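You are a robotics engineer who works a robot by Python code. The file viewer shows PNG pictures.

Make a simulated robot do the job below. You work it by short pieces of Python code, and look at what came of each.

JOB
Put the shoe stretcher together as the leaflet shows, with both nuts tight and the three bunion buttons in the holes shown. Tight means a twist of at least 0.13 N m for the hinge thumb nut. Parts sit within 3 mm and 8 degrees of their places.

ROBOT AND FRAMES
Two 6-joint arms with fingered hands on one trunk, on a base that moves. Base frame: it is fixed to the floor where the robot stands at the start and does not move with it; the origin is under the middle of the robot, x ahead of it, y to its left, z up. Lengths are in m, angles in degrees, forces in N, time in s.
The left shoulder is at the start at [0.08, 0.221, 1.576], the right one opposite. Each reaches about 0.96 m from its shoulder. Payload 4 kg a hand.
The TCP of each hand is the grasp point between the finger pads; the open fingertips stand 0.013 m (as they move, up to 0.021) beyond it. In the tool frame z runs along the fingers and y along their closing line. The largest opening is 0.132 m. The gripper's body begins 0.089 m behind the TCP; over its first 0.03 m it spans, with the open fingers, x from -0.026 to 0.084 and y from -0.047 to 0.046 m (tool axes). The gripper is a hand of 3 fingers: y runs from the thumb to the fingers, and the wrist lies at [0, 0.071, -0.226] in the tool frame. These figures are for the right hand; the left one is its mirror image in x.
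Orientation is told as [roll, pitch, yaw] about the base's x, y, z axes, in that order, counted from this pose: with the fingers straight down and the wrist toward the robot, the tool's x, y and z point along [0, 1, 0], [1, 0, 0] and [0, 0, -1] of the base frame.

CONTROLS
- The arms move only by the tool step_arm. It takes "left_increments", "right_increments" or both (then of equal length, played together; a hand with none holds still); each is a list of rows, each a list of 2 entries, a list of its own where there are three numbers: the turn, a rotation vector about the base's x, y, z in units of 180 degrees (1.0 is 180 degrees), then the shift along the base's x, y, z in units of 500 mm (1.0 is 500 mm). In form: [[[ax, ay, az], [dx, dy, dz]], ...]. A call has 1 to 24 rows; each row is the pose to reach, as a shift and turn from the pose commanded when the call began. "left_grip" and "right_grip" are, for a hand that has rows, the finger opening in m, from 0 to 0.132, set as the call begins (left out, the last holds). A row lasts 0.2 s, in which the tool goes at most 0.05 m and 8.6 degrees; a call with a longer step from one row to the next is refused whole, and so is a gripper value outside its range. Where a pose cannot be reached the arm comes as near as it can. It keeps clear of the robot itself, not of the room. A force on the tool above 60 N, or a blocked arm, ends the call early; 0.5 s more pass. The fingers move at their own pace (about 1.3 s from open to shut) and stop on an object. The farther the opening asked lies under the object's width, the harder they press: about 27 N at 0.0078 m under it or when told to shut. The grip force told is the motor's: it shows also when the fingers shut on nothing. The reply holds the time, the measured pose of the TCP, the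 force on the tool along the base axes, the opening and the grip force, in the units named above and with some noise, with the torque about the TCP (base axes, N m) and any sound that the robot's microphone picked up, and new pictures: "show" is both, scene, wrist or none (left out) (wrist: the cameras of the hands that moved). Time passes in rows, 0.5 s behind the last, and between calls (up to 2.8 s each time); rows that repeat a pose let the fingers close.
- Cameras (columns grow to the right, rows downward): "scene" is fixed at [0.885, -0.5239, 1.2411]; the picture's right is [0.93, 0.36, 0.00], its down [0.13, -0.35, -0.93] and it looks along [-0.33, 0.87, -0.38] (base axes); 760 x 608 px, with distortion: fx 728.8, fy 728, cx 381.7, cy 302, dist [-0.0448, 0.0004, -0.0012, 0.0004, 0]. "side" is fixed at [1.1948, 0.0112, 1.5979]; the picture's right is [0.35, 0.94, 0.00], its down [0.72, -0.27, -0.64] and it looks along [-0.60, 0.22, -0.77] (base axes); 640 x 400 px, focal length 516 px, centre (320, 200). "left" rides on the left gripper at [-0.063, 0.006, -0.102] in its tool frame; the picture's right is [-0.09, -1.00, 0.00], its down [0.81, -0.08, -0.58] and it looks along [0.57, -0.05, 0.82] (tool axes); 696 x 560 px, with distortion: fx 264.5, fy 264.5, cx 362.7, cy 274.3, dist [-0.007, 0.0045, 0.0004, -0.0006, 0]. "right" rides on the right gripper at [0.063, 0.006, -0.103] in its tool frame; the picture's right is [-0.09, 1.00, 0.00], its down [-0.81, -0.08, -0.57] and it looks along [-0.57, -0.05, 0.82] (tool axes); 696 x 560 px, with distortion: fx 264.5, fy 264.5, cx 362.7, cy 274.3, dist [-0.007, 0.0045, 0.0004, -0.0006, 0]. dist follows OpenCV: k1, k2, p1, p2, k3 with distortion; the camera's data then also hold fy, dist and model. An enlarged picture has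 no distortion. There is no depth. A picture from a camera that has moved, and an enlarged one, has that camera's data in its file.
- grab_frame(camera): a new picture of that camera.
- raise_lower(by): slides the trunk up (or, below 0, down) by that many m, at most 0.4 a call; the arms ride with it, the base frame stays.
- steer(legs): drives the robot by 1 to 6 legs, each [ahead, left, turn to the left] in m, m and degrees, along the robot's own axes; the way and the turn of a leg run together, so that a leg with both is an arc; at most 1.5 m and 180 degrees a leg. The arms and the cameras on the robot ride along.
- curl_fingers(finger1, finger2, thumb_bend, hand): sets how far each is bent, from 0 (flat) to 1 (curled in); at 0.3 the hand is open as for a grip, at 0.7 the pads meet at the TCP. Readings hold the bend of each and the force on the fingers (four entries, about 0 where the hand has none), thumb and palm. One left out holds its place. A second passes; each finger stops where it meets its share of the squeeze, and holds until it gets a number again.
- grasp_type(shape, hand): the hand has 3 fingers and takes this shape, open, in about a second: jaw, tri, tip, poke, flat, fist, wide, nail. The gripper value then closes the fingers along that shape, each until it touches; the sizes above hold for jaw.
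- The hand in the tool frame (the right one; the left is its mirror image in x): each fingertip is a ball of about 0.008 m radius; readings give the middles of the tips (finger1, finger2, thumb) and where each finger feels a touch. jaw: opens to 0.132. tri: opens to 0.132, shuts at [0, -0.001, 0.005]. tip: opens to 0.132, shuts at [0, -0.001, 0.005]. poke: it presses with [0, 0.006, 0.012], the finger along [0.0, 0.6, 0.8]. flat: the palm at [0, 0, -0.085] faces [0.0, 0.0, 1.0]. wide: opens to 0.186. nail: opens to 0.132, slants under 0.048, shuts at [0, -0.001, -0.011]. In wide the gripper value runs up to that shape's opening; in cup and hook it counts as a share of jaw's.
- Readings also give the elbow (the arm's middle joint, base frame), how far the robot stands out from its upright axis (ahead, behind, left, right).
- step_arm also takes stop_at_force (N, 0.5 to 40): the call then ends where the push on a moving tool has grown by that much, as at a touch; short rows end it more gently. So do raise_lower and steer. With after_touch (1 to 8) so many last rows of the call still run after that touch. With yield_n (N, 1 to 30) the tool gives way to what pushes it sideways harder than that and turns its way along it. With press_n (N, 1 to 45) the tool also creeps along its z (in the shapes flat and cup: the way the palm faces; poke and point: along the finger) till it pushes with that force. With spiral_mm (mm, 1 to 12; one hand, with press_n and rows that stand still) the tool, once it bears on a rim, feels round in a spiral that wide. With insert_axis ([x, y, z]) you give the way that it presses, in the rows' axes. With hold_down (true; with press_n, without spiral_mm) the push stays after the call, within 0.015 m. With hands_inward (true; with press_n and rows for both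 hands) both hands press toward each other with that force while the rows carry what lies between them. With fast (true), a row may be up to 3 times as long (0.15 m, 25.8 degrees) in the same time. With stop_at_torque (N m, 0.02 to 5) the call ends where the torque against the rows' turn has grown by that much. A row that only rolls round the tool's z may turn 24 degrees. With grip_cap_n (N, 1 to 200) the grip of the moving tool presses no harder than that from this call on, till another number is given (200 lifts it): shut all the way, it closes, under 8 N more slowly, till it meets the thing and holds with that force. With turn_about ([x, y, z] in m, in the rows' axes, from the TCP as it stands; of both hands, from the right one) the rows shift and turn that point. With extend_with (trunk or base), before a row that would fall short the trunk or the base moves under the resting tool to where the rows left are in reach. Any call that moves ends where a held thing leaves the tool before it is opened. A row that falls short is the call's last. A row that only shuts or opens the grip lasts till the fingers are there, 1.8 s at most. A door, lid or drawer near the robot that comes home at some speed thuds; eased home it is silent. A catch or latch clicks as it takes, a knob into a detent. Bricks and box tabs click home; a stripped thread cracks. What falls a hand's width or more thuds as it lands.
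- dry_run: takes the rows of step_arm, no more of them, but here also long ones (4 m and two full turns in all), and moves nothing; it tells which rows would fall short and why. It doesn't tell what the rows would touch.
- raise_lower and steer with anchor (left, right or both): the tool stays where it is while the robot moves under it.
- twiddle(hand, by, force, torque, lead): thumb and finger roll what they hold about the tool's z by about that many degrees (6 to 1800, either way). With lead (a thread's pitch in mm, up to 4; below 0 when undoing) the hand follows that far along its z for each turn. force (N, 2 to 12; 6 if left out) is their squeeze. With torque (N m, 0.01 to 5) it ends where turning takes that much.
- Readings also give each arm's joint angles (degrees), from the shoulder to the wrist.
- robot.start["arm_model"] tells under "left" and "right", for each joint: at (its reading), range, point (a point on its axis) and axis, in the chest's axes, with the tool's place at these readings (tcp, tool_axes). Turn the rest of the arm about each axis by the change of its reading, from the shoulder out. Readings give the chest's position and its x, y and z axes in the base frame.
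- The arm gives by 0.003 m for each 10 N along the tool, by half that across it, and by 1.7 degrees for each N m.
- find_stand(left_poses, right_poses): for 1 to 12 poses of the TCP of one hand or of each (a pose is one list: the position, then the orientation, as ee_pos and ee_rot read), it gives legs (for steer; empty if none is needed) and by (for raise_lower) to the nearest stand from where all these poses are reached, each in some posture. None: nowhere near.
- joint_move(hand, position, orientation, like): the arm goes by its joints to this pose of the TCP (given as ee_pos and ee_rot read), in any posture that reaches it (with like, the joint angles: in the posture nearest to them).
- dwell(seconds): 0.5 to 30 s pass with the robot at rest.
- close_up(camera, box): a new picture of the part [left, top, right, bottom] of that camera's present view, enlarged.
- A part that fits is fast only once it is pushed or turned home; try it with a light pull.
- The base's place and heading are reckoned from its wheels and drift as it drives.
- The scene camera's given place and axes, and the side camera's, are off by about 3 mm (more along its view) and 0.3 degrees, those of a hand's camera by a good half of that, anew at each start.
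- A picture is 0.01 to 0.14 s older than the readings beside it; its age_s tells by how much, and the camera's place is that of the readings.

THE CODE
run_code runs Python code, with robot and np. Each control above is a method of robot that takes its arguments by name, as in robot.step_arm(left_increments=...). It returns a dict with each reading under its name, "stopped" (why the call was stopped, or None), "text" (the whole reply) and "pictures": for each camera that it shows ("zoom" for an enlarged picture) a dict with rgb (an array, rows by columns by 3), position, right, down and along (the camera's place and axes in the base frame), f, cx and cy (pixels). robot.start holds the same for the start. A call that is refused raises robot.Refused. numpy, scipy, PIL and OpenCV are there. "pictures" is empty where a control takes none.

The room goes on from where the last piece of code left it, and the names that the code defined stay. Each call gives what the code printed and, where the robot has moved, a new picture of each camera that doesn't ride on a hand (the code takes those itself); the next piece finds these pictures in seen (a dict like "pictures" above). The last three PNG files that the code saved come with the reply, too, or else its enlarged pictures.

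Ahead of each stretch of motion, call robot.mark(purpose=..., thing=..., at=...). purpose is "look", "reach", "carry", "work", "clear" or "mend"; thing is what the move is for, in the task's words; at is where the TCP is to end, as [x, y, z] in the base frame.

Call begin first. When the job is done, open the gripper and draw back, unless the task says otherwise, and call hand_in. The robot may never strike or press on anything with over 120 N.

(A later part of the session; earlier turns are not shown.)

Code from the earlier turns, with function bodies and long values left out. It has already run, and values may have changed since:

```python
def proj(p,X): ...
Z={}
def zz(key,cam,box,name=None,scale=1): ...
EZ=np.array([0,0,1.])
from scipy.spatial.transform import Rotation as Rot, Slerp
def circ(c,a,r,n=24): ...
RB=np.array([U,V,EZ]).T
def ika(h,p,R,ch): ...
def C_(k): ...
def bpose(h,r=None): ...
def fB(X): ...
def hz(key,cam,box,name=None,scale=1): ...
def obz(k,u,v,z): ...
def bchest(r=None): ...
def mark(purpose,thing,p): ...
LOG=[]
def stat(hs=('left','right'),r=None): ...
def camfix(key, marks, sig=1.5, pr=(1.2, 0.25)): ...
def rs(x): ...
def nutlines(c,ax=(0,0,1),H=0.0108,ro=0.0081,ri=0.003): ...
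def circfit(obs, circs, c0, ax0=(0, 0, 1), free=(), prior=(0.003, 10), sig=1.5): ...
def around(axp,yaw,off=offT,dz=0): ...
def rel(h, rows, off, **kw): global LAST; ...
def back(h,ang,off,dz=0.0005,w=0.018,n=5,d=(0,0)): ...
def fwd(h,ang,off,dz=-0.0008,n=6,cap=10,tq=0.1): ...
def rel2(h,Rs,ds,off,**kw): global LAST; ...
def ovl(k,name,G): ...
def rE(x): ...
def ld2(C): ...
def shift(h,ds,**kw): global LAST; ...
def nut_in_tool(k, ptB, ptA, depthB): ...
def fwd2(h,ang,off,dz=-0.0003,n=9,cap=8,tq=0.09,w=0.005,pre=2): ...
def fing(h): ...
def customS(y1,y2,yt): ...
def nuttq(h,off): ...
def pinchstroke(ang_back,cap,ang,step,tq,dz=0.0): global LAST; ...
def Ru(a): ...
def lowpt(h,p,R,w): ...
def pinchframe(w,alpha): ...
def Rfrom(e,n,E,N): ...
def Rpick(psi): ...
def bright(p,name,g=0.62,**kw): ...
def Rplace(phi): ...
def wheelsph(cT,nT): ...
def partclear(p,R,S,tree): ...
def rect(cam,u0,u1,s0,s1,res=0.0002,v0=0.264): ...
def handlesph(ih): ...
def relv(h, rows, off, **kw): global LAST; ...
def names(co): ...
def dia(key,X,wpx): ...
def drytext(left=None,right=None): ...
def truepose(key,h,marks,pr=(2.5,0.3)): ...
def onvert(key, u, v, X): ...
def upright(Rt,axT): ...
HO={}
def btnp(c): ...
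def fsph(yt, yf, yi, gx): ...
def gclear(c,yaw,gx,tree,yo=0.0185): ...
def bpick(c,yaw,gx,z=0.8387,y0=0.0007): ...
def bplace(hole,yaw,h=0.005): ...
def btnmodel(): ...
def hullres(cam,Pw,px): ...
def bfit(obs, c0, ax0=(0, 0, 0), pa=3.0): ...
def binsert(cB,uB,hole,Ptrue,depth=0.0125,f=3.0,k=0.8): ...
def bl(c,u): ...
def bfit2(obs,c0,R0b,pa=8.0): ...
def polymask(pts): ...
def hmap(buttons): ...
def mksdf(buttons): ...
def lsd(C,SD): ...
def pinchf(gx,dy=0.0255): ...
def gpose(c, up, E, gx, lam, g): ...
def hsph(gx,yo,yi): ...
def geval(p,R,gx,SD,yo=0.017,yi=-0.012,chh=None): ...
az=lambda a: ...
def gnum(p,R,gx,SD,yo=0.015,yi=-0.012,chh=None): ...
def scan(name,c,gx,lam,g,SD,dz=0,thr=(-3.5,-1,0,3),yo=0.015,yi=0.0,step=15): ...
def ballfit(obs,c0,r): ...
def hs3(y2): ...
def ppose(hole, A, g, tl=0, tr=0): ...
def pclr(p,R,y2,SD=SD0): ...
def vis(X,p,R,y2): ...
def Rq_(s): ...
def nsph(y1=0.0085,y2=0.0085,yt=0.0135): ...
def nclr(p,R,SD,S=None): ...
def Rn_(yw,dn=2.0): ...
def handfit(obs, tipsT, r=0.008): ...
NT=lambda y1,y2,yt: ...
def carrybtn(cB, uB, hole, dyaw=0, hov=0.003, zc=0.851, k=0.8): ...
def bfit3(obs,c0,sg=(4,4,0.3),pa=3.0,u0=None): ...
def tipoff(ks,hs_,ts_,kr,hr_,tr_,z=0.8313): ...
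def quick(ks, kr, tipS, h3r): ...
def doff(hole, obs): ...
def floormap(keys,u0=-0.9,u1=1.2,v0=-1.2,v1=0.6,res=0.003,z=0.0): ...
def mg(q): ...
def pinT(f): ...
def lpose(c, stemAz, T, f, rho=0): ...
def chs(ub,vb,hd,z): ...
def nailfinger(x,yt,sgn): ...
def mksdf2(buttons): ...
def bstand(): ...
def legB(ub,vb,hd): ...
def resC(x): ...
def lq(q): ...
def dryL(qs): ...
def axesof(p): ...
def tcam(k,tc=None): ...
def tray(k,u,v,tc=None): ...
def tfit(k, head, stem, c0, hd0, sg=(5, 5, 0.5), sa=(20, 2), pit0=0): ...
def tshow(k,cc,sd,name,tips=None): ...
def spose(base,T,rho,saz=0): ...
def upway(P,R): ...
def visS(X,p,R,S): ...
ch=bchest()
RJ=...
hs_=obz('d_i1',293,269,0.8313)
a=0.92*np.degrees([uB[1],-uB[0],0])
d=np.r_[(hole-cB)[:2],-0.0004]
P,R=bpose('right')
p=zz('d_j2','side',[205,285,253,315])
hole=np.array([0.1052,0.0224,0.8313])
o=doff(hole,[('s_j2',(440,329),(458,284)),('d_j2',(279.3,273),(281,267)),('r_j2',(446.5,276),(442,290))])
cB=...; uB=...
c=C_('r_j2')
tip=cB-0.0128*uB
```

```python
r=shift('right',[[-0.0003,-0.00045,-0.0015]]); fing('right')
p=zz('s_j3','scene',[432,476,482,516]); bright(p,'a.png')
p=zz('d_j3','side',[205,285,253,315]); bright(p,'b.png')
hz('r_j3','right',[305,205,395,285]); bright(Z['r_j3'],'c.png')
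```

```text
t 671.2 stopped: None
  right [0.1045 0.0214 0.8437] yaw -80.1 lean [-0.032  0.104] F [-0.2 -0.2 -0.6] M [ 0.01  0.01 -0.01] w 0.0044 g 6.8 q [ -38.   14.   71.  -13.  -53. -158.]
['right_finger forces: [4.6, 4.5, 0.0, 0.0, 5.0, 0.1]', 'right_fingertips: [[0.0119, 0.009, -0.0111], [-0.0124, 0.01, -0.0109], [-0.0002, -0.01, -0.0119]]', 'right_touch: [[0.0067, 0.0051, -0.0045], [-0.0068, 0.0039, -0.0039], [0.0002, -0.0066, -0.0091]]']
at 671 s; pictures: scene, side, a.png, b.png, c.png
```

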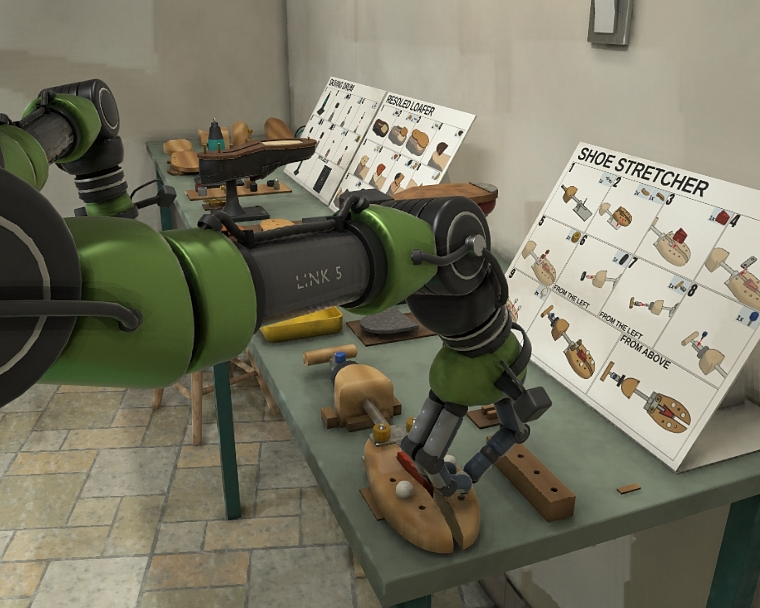

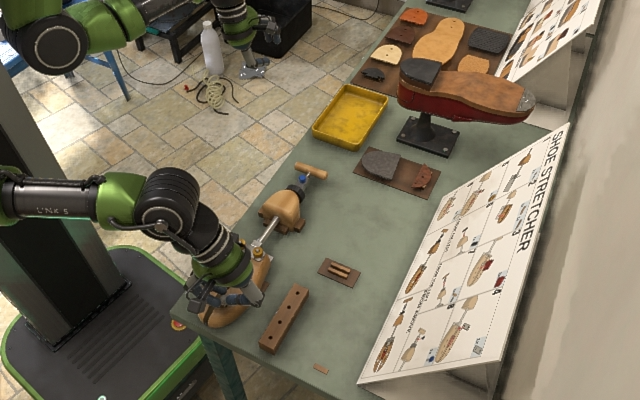

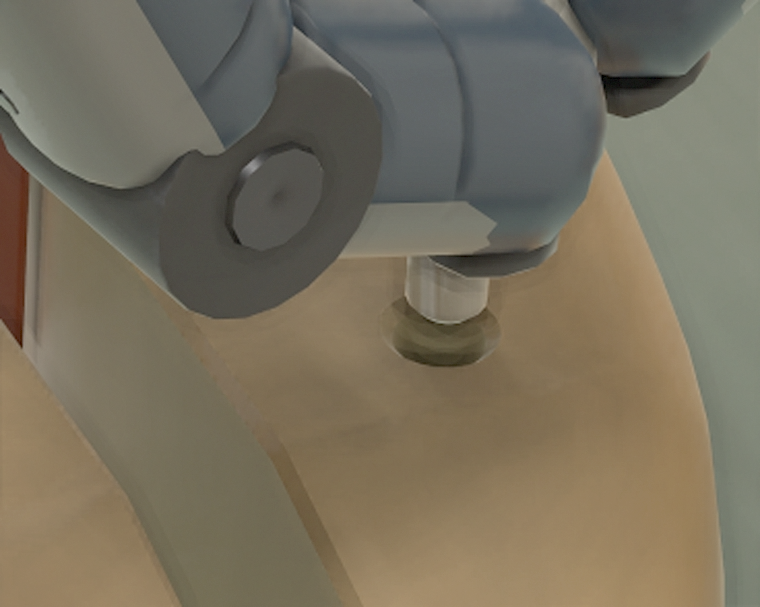

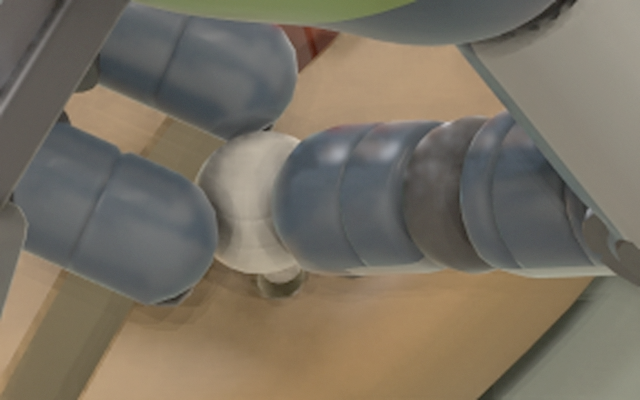

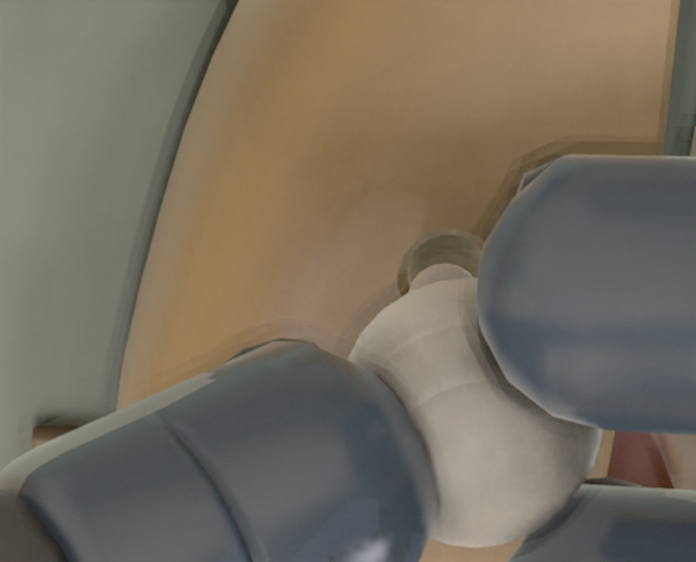

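```python
o=doff(hole,[('s_j3',(440,329),(446,301)),('d_j3',(279.3,273),(284,267.5)),('r_j3',(445.5,272.5),(442,290))])
if np.linalg.norm(o[:2])<0.0009:
    LAST=robot.raise_lower(by=-float(o[2])-0.0002); LOG.append(LAST); stat(['right']); fing('right')
    p=zz('s_j4','scene',[432,476,482,516]); bright(p,'a.png')
    p=zz('d_j4','side',[205,285,253,315]); bright(p,'b.png')
    hz('r_j4','right',[305,205,395,285]); bright(Z['r_j4'],'c.png')
```

```text
tip-hole mm [-0.46  0.55  1.54] res [-0.01  0.03 -0.07 -0.2  -0.15 -0.14]
t 671.9 stopped: None
  right [0.1051 0.0225 0.8421] yaw -80.0 lean [-0.032  0.102] F [1.  0.7 0. ] M [-0.04  0.03  0.  ] w 0.0044 g 7.4 q [ -38.   14.   70.  -13.  -53. -158.]
['right_finger forces: [4.6, 4.4, 0.0, 0.1, 5.0, 0.0]', 'right_fingertips: [[0.0119, 0.009, -0.0111], [-0.0124, 0.01, -0.0109], [-0.0002, -0.01, -0.0119]]', 'right_touch: [[0.0069, 0.0052, -0.0041], [-0.0065, 0.0041, -0.0039], [-0.0003, -0.0067, -0.0088]]']
at 672 s; pictures: scene, side, a.png, b.png, c.png
```

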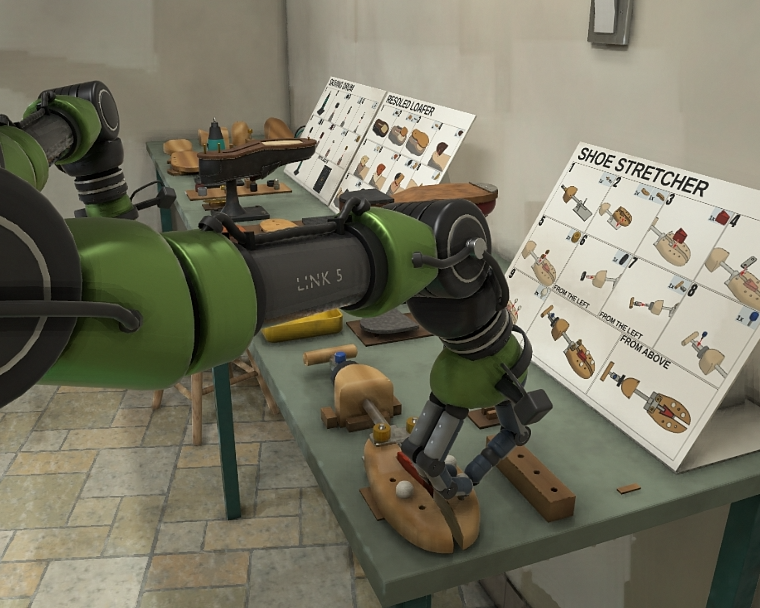

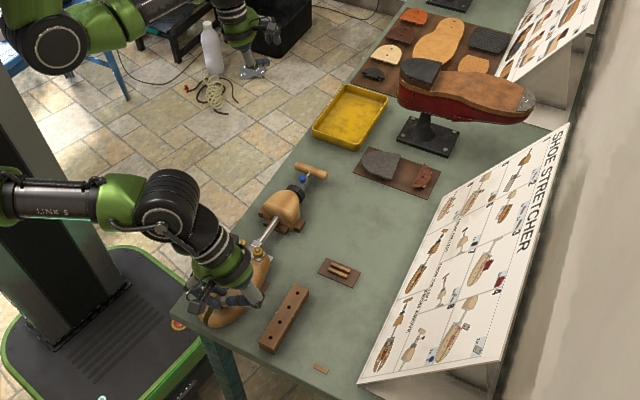

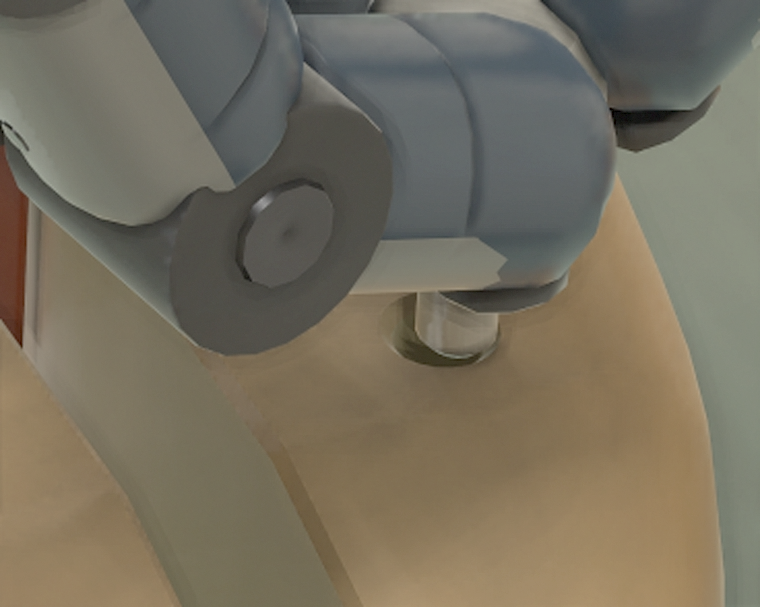

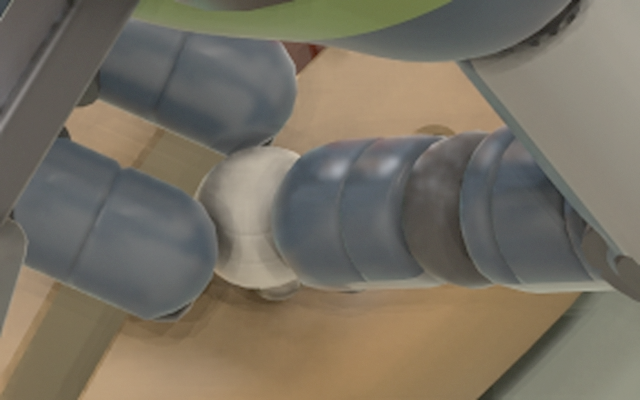

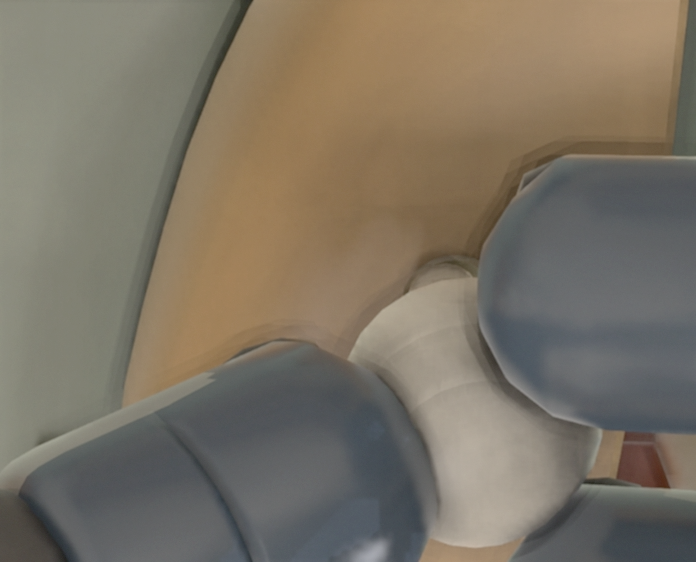

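```python
o=doff(hole,[('s_j4',(440,329),(456,336)),('d_j4',(279.3,273),(283,282)),('r_j4',(452,297),(442,290))])
r=shift('right',[np.r_[-0.55*o[:2],0]]); fing('right')
p=zz('s_j5','scene',[432,476,482,516]); bright(p,'a.png')
p=zz('d_j5','side',[205,285,253,315]); bright(p,'b.png')
hz('r_j5','right',[305,205,395,285]); bright(Z['r_j5'],'c.png')
```

```text
tip-hole mm [ 0.54  0.82 -0.35] res [-0.01 -0.   -0.02 -0.17 -0.09 -0.16]
t 672.4 stopped: None
  right [0.105  0.0225 0.8422] yaw -80.0 lean [-0.032  0.102] F [-0.5  0.  -0.4] M [ 0.03 -0.01 -0.02] w 0.0044 g 7.1 q [ -38.   14.   70.  -13.  -53. -158.]
['right_finger forces: [4.7, 4.4, 0.0, 0.0, 5.0, 0.0]', 'right_fingertips: [[0.0119, 0.009, -0.0111], [-0.0124, 0.01, -0.0109], [-0.0002, -0.01, -0.0119]]', 'right_touch: [[0.0069, 0.0059, -0.0042], [-0.0074, 0.0044, -0.0035], [-0.001, -0.0064, -0.0097]]']
at 672 s; pictures: scene, side, a.png, b.png, c.png
```

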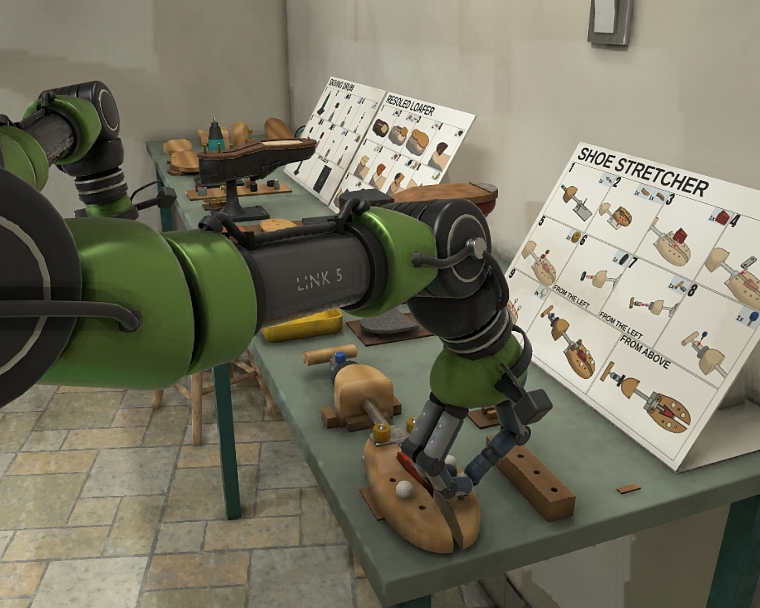

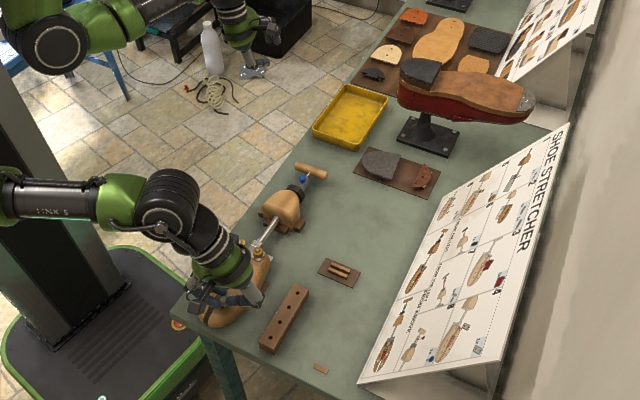

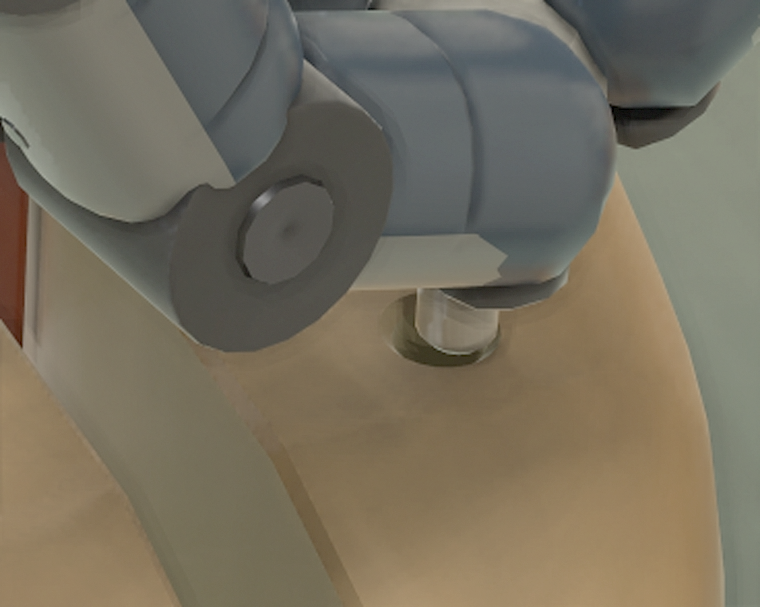

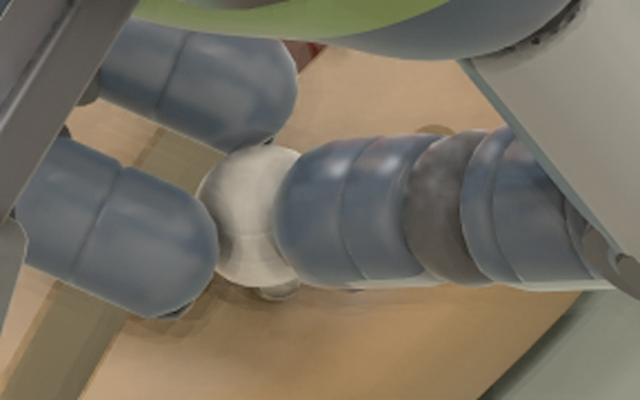

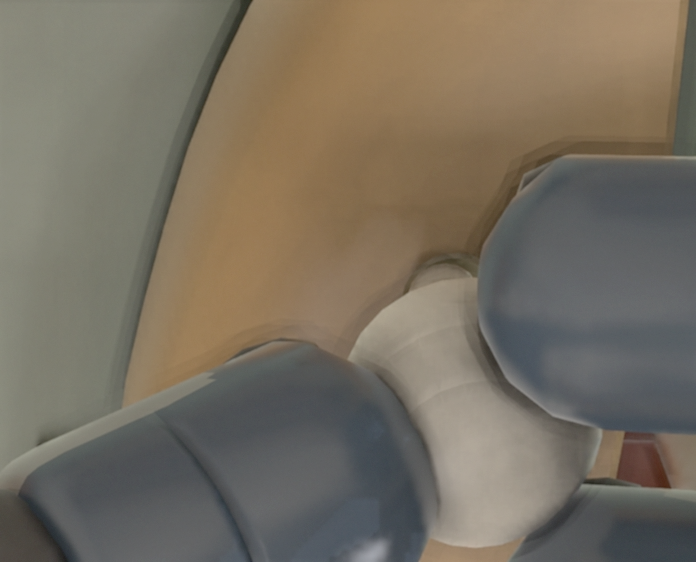

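```python
r=shift('right',[[-0.0003,-0.00045,0]]); fing('right')
p=zz('s_j6','scene',[432,476,482,516]); bright(p,'a.png')
p=zz('d_j6','side',[205,285,253,315]); bright(p,'b.png')
hz('r_j6','right',[305,205,395,285]); bright(Z['r_j6'],'c.png')
```

```text
t 672.9 stopped: None
  right [0.1041 0.0219 0.843 ] yaw -80.0 lean [-0.032  0.102] F [-0.8  0.3 -0.2] M [-0.03 -0.   -0.01] w 0.0044 g 6.4 q [ -38.   14.   70.  -13.  -53. -158.]
['right_finger forces: [5.2, 4.6, 0.1, 0.0, 5.3, 0.0]', 'right_fingertips: [[0.0119, 0.009, -0.0111], [-0.0124, 0.01, -0.0109], [-0.0002, -0.01, -0.0119]]', 'right_touch: [[0.0067, 0.0052, -0.0042], [-0.007, 0.0042, -0.0043], [-0.0004, -0.0052, -0.0101]]']
at 673 s; pictures: scene, side, a.png, b.png, c.png
```

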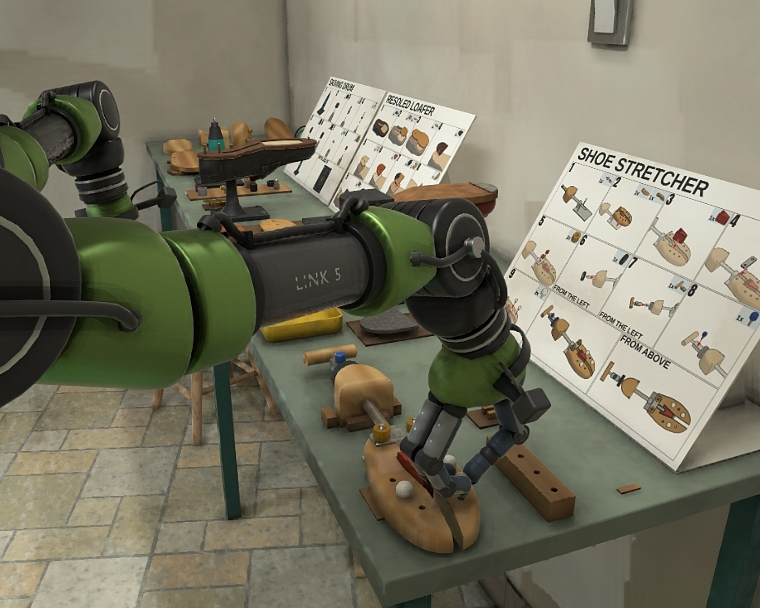

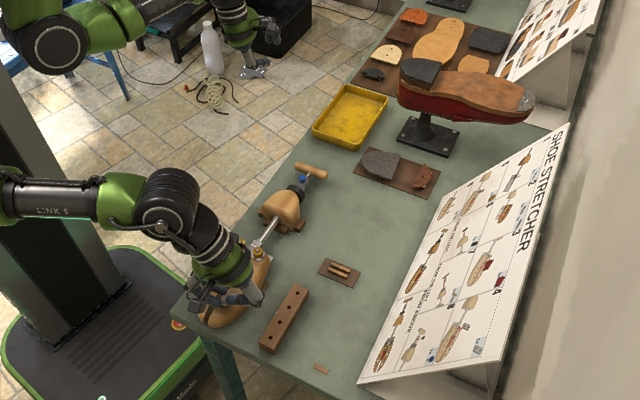

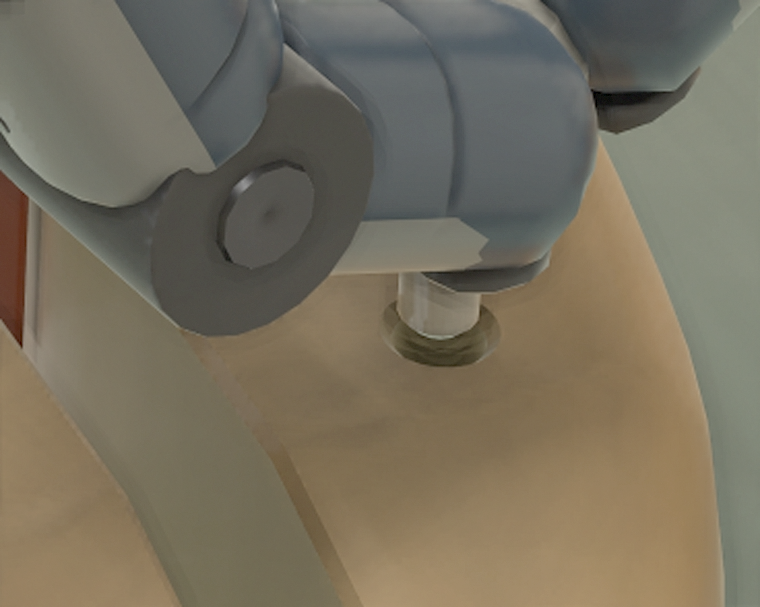

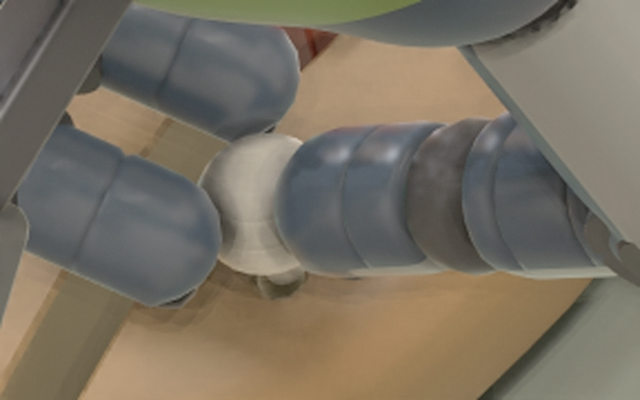

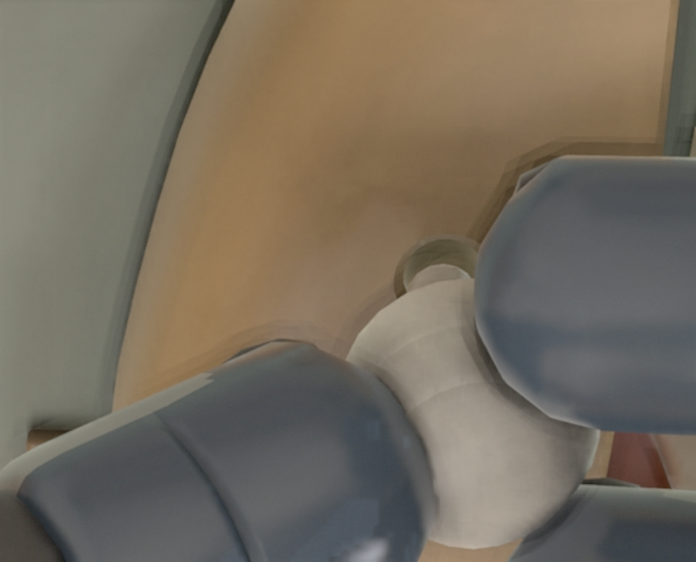

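```python
o=doff(hole,[('s_j6',(440,329),(439,316)),('d_j6',(279.3,273),(286,270)),('r_j6',(442,279),(438,290))])
if np.linalg.norm(o[:2])<0.0009:
    LAST=robot.raise_lower(by=-0.007,stop_at_force=6); LOG.append(LAST); stat(['right']); fing('right')
    p=zz('s_j7','scene',[432,476,482,516]); bright(p,'a.png')
    p=zz('d_j7','side',[205,285,253,315]); bright(p,'b.png')
    hz('r_j7','right',[305,205,395,285]); bright(Z['r_j7'],'c.png')
```

```text
tip-hole mm [-0.77  0.38  0.19] res [ 0.05  0.09 -0.1  -0.18 -0.13 -0.02]
t 673.8 stopped: None
  right [0.1052 0.0206 0.8365] yaw -80.0 lean [-0.032  0.102] F [-0.3  0.1 -0.2] M [-0.01 -0.01  0.04] w 0.0035 g 7.2 q [ -38.   14.   71.  -13.  -53. -158.]
['right_finger forces: [4.0, 2.8, 0.0, 0.0, 4.2, 0.0]', 'right_fingertips: [[0.0121, 0.0079, -0.0125], [-0.012, 0.0089, -0.0117], [-0.0002, -0.01, -0.0119]]', 'right_touch: [[0.0069, 0.0038, -0.0048], [-0.0068, 0.0027, -0.0046], [0.0001, -0.0065, -0.0066]]']
at 674 s; pictures: scene, side, a.png, b.png, c.png
```

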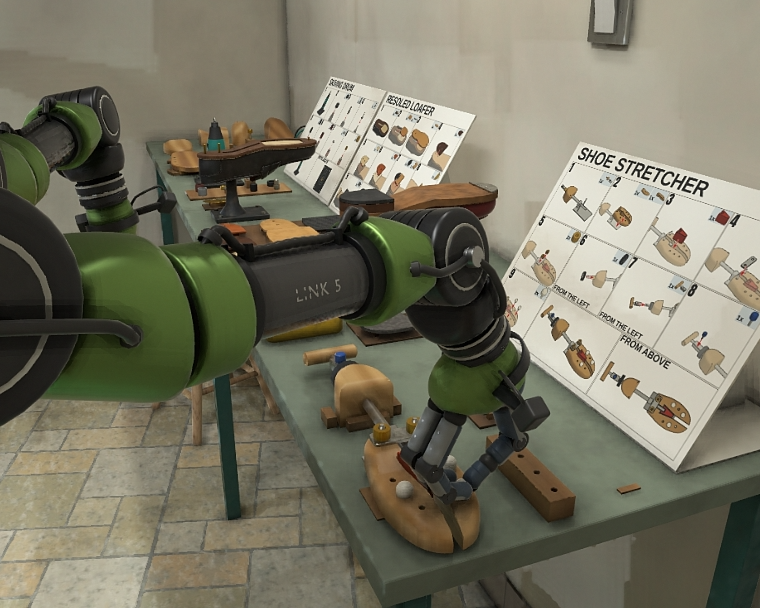

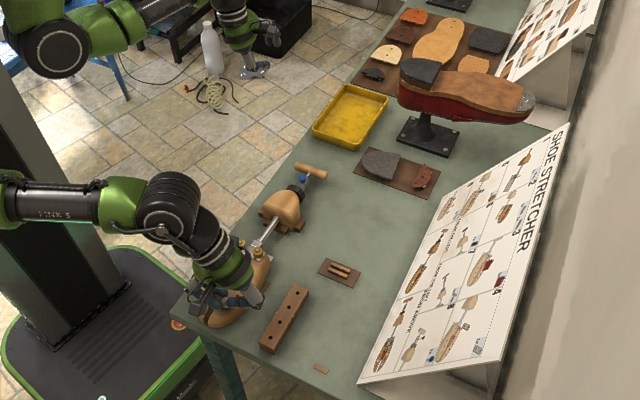

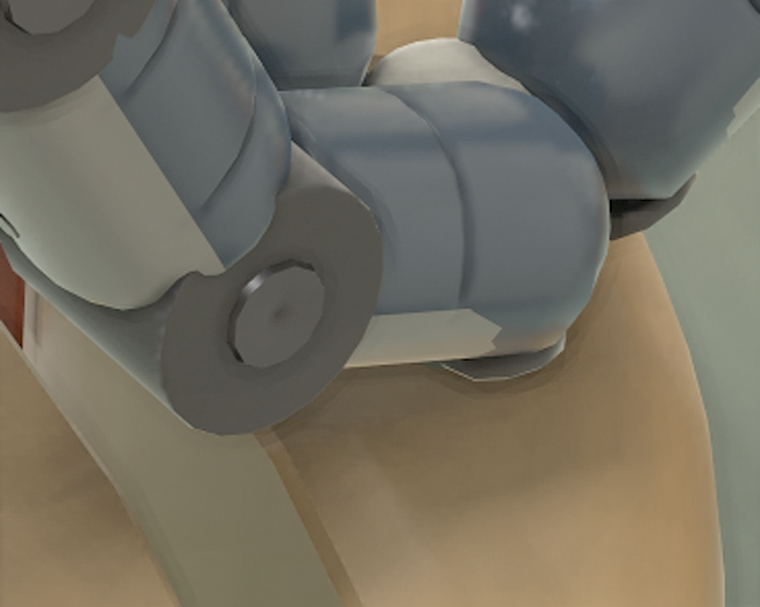

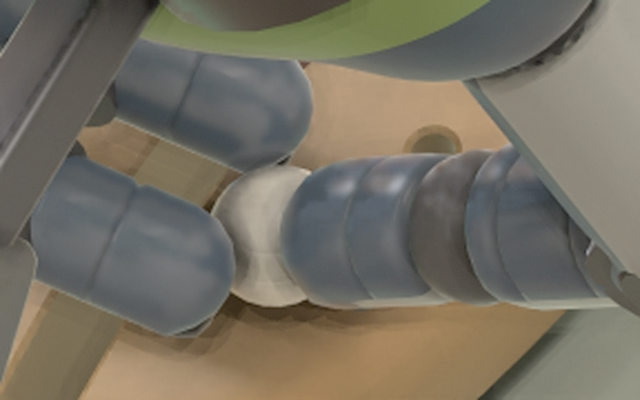

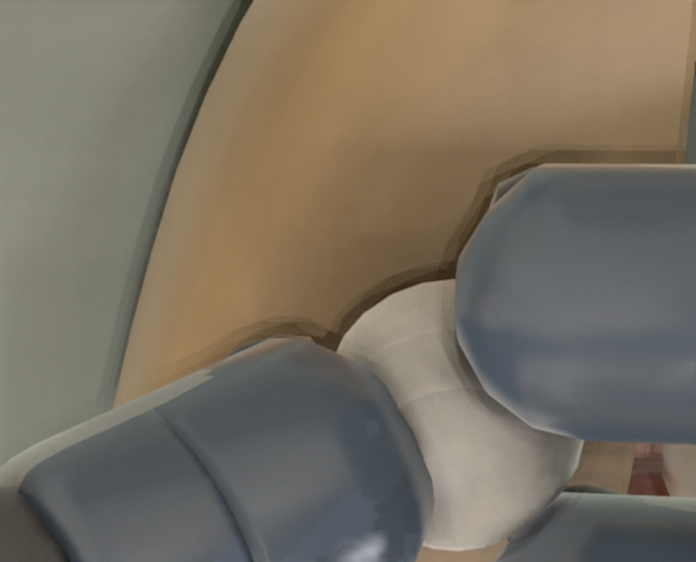

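```python
mark('clear','bunion button',np.r_[HO['B3'][:2]+[0.01,-0.03],0.91])
r=shift('right',[[0,0,0],[0,0,0],[0,0,0.0005],[0,0,0.004],[0,0,0.014],[0.002,-0.004,0.034],[0.006,-0.015,0.058],[0.01,-0.03,0.074]],right_grip=0.018,grip_cap_n=200); fing('right'); ch=bchest()
p=zz('s_k1','scene',[385,445,485,525]); bright(p,'a.png')
p=zz('d_k1','side',[190,250,290,330]); bright(p,'b.png')
hz('r_k1','right',[270,120,480,300]); bright(Z['r_k1'],'c.png')
```

```text
t 676.8 stopped: None
  right [ 0.1154 -0.0096  0.909 ] yaw -80.1 lean [-0.03   0.099] F [-0.6 -0.2  0.1] M [-0.03  0.03  0.  ] w 0.0178 g 0.0 q [ -39.    8.   91.  -11.  -67. -161.]
['right_finger forces: [0.0, 0.1, 0.1, 0.0, 0.0, 0.0]', 'right_fingertips: [[0.0125, 0.0168, -0.0111], [-0.0127, 0.0157, -0.0113], [0.0001, -0.0183, -0.0123]]']
at 677 s; pictures: scene, side, a.png, b.png, c.png
```

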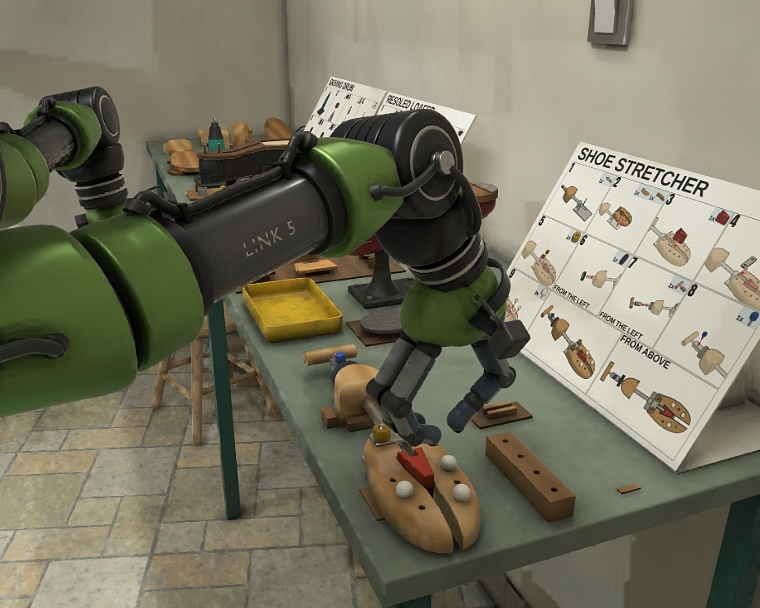

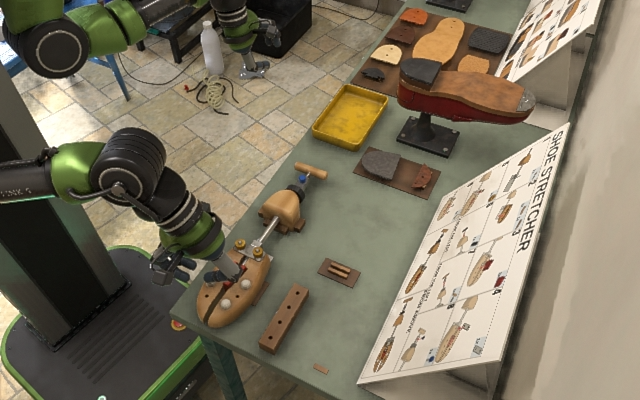

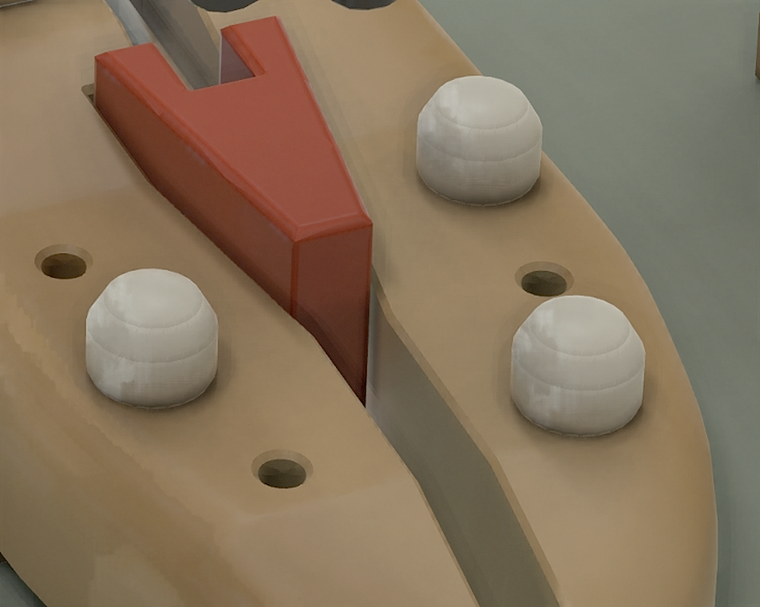

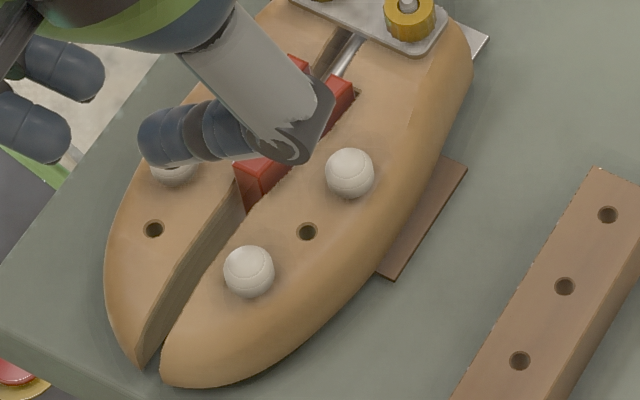

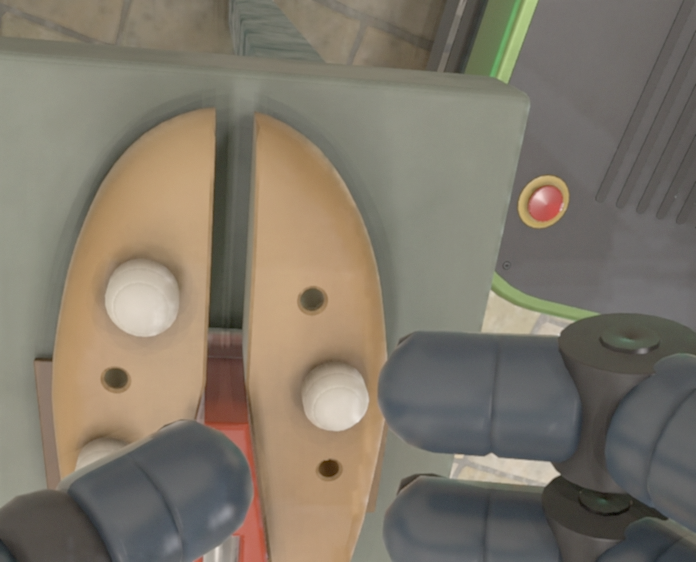

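```python
for nm,px in(('B3',[(511,395),(512,348),(527,317),(548,300),(578,295),(607,301),(628,320),(645,352),(643,402),(620,426),(578,436),(535,424)]),('B1',[(416,165),(417,122),(430,96),(452,80),(480,75),(508,82),(528,101),(542,128),(540,172),(518,196),(478,205),(438,194)]),('A2',[(86,365),(87,320),(100,293),(122,275),(150,268),(178,274),(200,290),(218,322),(217,370),(195,398),(152,408),(108,397)])):
    print(nm,end=' '); bfit3([('s_k1','head',px)],HO[nm],sg=(0.3,0.3,3),pa=3)
p=zz('s_k2','scene',[595,335,715,445]); bright(p,'a.png')
p=zz('s_k3','scene',[520,300,620,395]); bright(p,'b.png')
p=zz('d_k3','side',[360,290,520,400]); bright(p,'c.png')
```

```text
B3 base [0.1054 0.0227 0.8315] up [-0.03  -0.017  0.999] tip [0.1058 0.0229 0.8187] scale -2.9 sd [0.27 0.19 0.26 1.47 1.67 0.84] res 1.5
B1 base [0.0584 0.0328 0.8308] up [-0.035 -0.004  0.999] tip [0.0588 0.0329 0.818 ] scale -2.4 sd [0.27 0.18 0.26 1.41 1.78 0.92] res 1.2
A2 base [ 0.0815 -0.0229  0.8309] up [-0.026  0.005  1.   ] tip [ 0.0818 -0.023   0.8181] scale -2.6 sd [0.28 0.16 0.26 1.43 1.66 0.87] res 1.4
at 677 s; pictures: a.png, b.png, c.png
```

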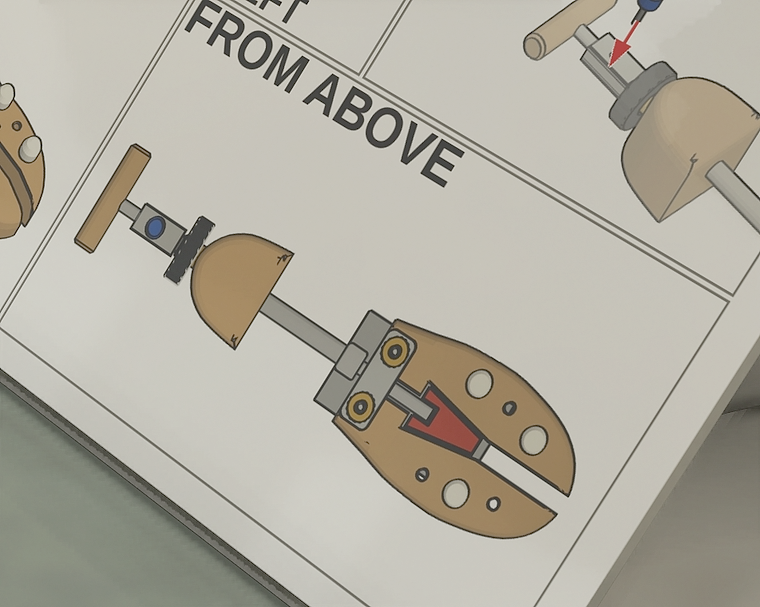

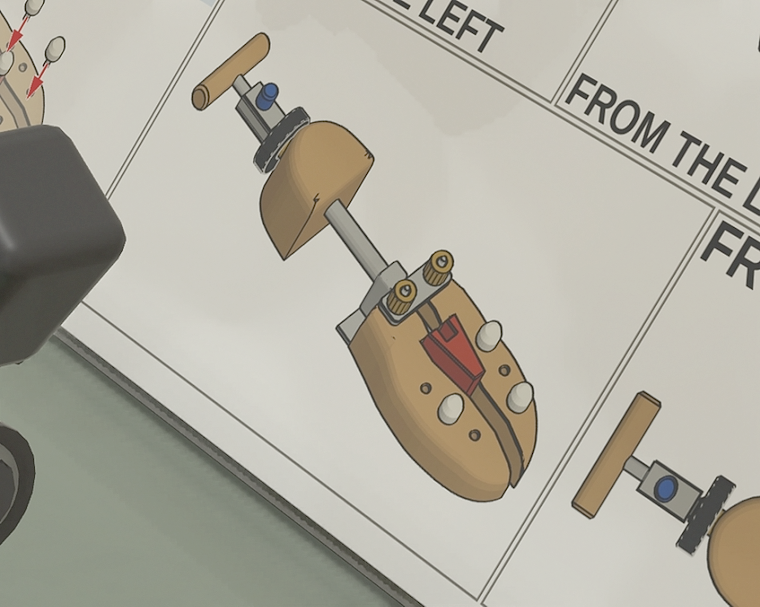

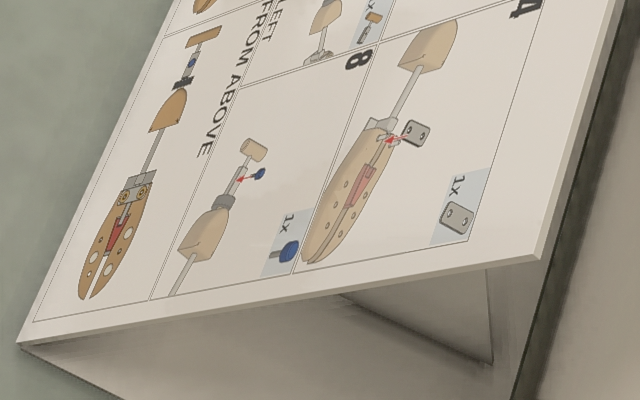

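```python
import inspect
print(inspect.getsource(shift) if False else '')
print(bpose('right'))
print(bpose('left'))
r=robot.close_up(camera='scene', box=[270,300,560,500])
from PIL import Image
Image.fromarray(r['pictures']['zoom']['rgb']).save('f1.png')
r=robot.close_up(camera='side', box=[220,130,420,290])
Image.fromarray(r['pictures']['zoom']['rgb']).save('f2.png')
r=robot.grab_frame(camera='scene')
Image.fromarray(r['pictures']['scene']['rgb']).save('f3.png')
```

```text
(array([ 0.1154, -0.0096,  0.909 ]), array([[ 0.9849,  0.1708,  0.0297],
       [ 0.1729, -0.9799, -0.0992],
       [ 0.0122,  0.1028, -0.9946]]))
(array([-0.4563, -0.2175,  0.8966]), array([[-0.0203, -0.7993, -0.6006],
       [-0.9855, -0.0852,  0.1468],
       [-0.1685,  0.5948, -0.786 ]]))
at 677 s; pictures: f1.png, f2.png, f3.png
```

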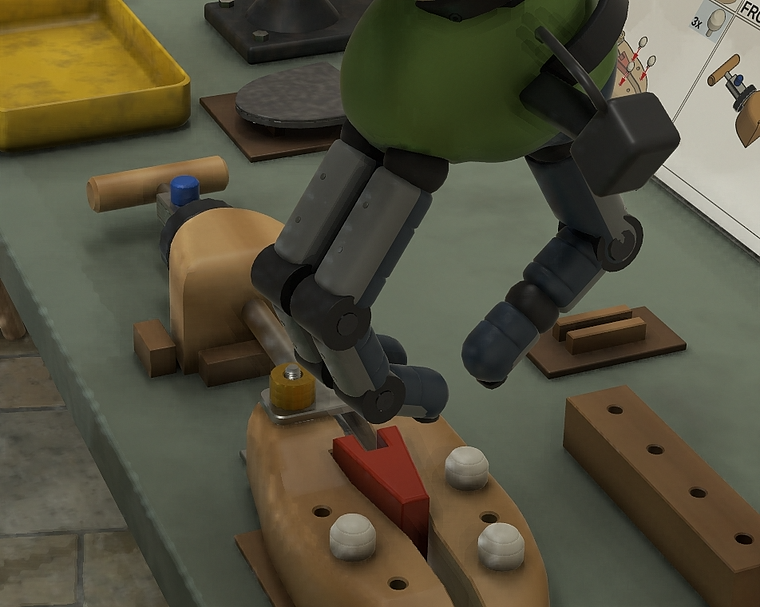

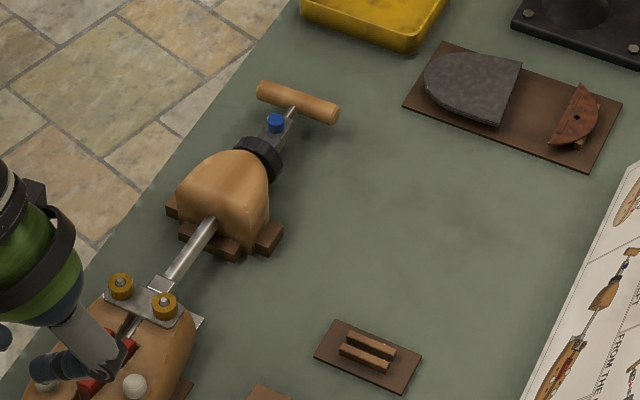

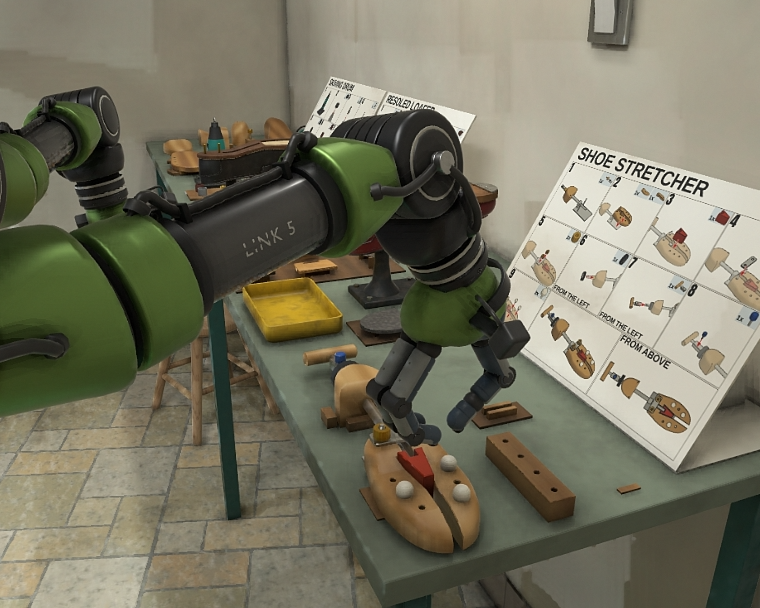

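```python
Image.fromarray(robot.start['pictures']['scene']['rgb']).save('f1.png')
Image.fromarray(robot.start['pictures']['side']['rgb']).save('f2.png')
r=robot.grab_frame(camera='side')
Image.fromarray(r['pictures']['side']['rgb']).save('f3.png')
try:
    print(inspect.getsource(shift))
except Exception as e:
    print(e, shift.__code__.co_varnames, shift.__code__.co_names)
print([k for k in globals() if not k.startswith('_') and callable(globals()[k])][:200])
```

```text
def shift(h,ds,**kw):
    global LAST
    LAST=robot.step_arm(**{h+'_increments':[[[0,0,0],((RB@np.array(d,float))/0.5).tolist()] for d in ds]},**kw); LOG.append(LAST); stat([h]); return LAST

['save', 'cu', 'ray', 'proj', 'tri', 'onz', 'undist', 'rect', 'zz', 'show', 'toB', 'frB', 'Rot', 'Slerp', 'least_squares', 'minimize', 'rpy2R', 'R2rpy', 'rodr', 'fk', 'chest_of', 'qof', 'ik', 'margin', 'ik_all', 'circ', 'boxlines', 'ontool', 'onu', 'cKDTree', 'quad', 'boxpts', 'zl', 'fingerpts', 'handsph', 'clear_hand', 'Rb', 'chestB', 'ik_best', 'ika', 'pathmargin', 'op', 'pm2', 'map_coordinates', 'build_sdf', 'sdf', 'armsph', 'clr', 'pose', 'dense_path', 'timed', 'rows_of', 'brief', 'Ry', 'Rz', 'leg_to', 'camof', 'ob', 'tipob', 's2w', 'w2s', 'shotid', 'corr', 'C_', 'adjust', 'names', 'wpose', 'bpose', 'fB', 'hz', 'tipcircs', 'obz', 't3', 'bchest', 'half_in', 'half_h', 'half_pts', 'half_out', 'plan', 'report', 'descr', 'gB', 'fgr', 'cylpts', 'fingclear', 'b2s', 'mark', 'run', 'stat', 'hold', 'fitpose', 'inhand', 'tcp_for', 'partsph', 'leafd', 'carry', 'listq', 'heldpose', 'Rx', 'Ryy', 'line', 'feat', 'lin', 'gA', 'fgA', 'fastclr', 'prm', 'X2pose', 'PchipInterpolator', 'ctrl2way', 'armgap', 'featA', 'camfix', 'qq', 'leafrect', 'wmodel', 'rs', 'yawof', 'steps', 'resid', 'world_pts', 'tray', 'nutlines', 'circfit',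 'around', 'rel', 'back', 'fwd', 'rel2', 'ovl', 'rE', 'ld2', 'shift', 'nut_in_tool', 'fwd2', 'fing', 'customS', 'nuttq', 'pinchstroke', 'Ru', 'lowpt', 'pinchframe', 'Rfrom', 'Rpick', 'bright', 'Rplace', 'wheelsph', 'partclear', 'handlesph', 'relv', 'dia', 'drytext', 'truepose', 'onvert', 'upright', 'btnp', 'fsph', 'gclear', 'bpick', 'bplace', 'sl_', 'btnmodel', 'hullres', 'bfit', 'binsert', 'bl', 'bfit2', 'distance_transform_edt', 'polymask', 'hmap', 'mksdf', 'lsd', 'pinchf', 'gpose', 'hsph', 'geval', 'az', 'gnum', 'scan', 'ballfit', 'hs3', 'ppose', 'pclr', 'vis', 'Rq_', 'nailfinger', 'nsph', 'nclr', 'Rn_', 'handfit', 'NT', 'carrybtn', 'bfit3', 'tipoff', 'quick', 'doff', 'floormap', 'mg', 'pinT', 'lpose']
at 677 s; pictures: f1.png, f2.png, f3.png
```

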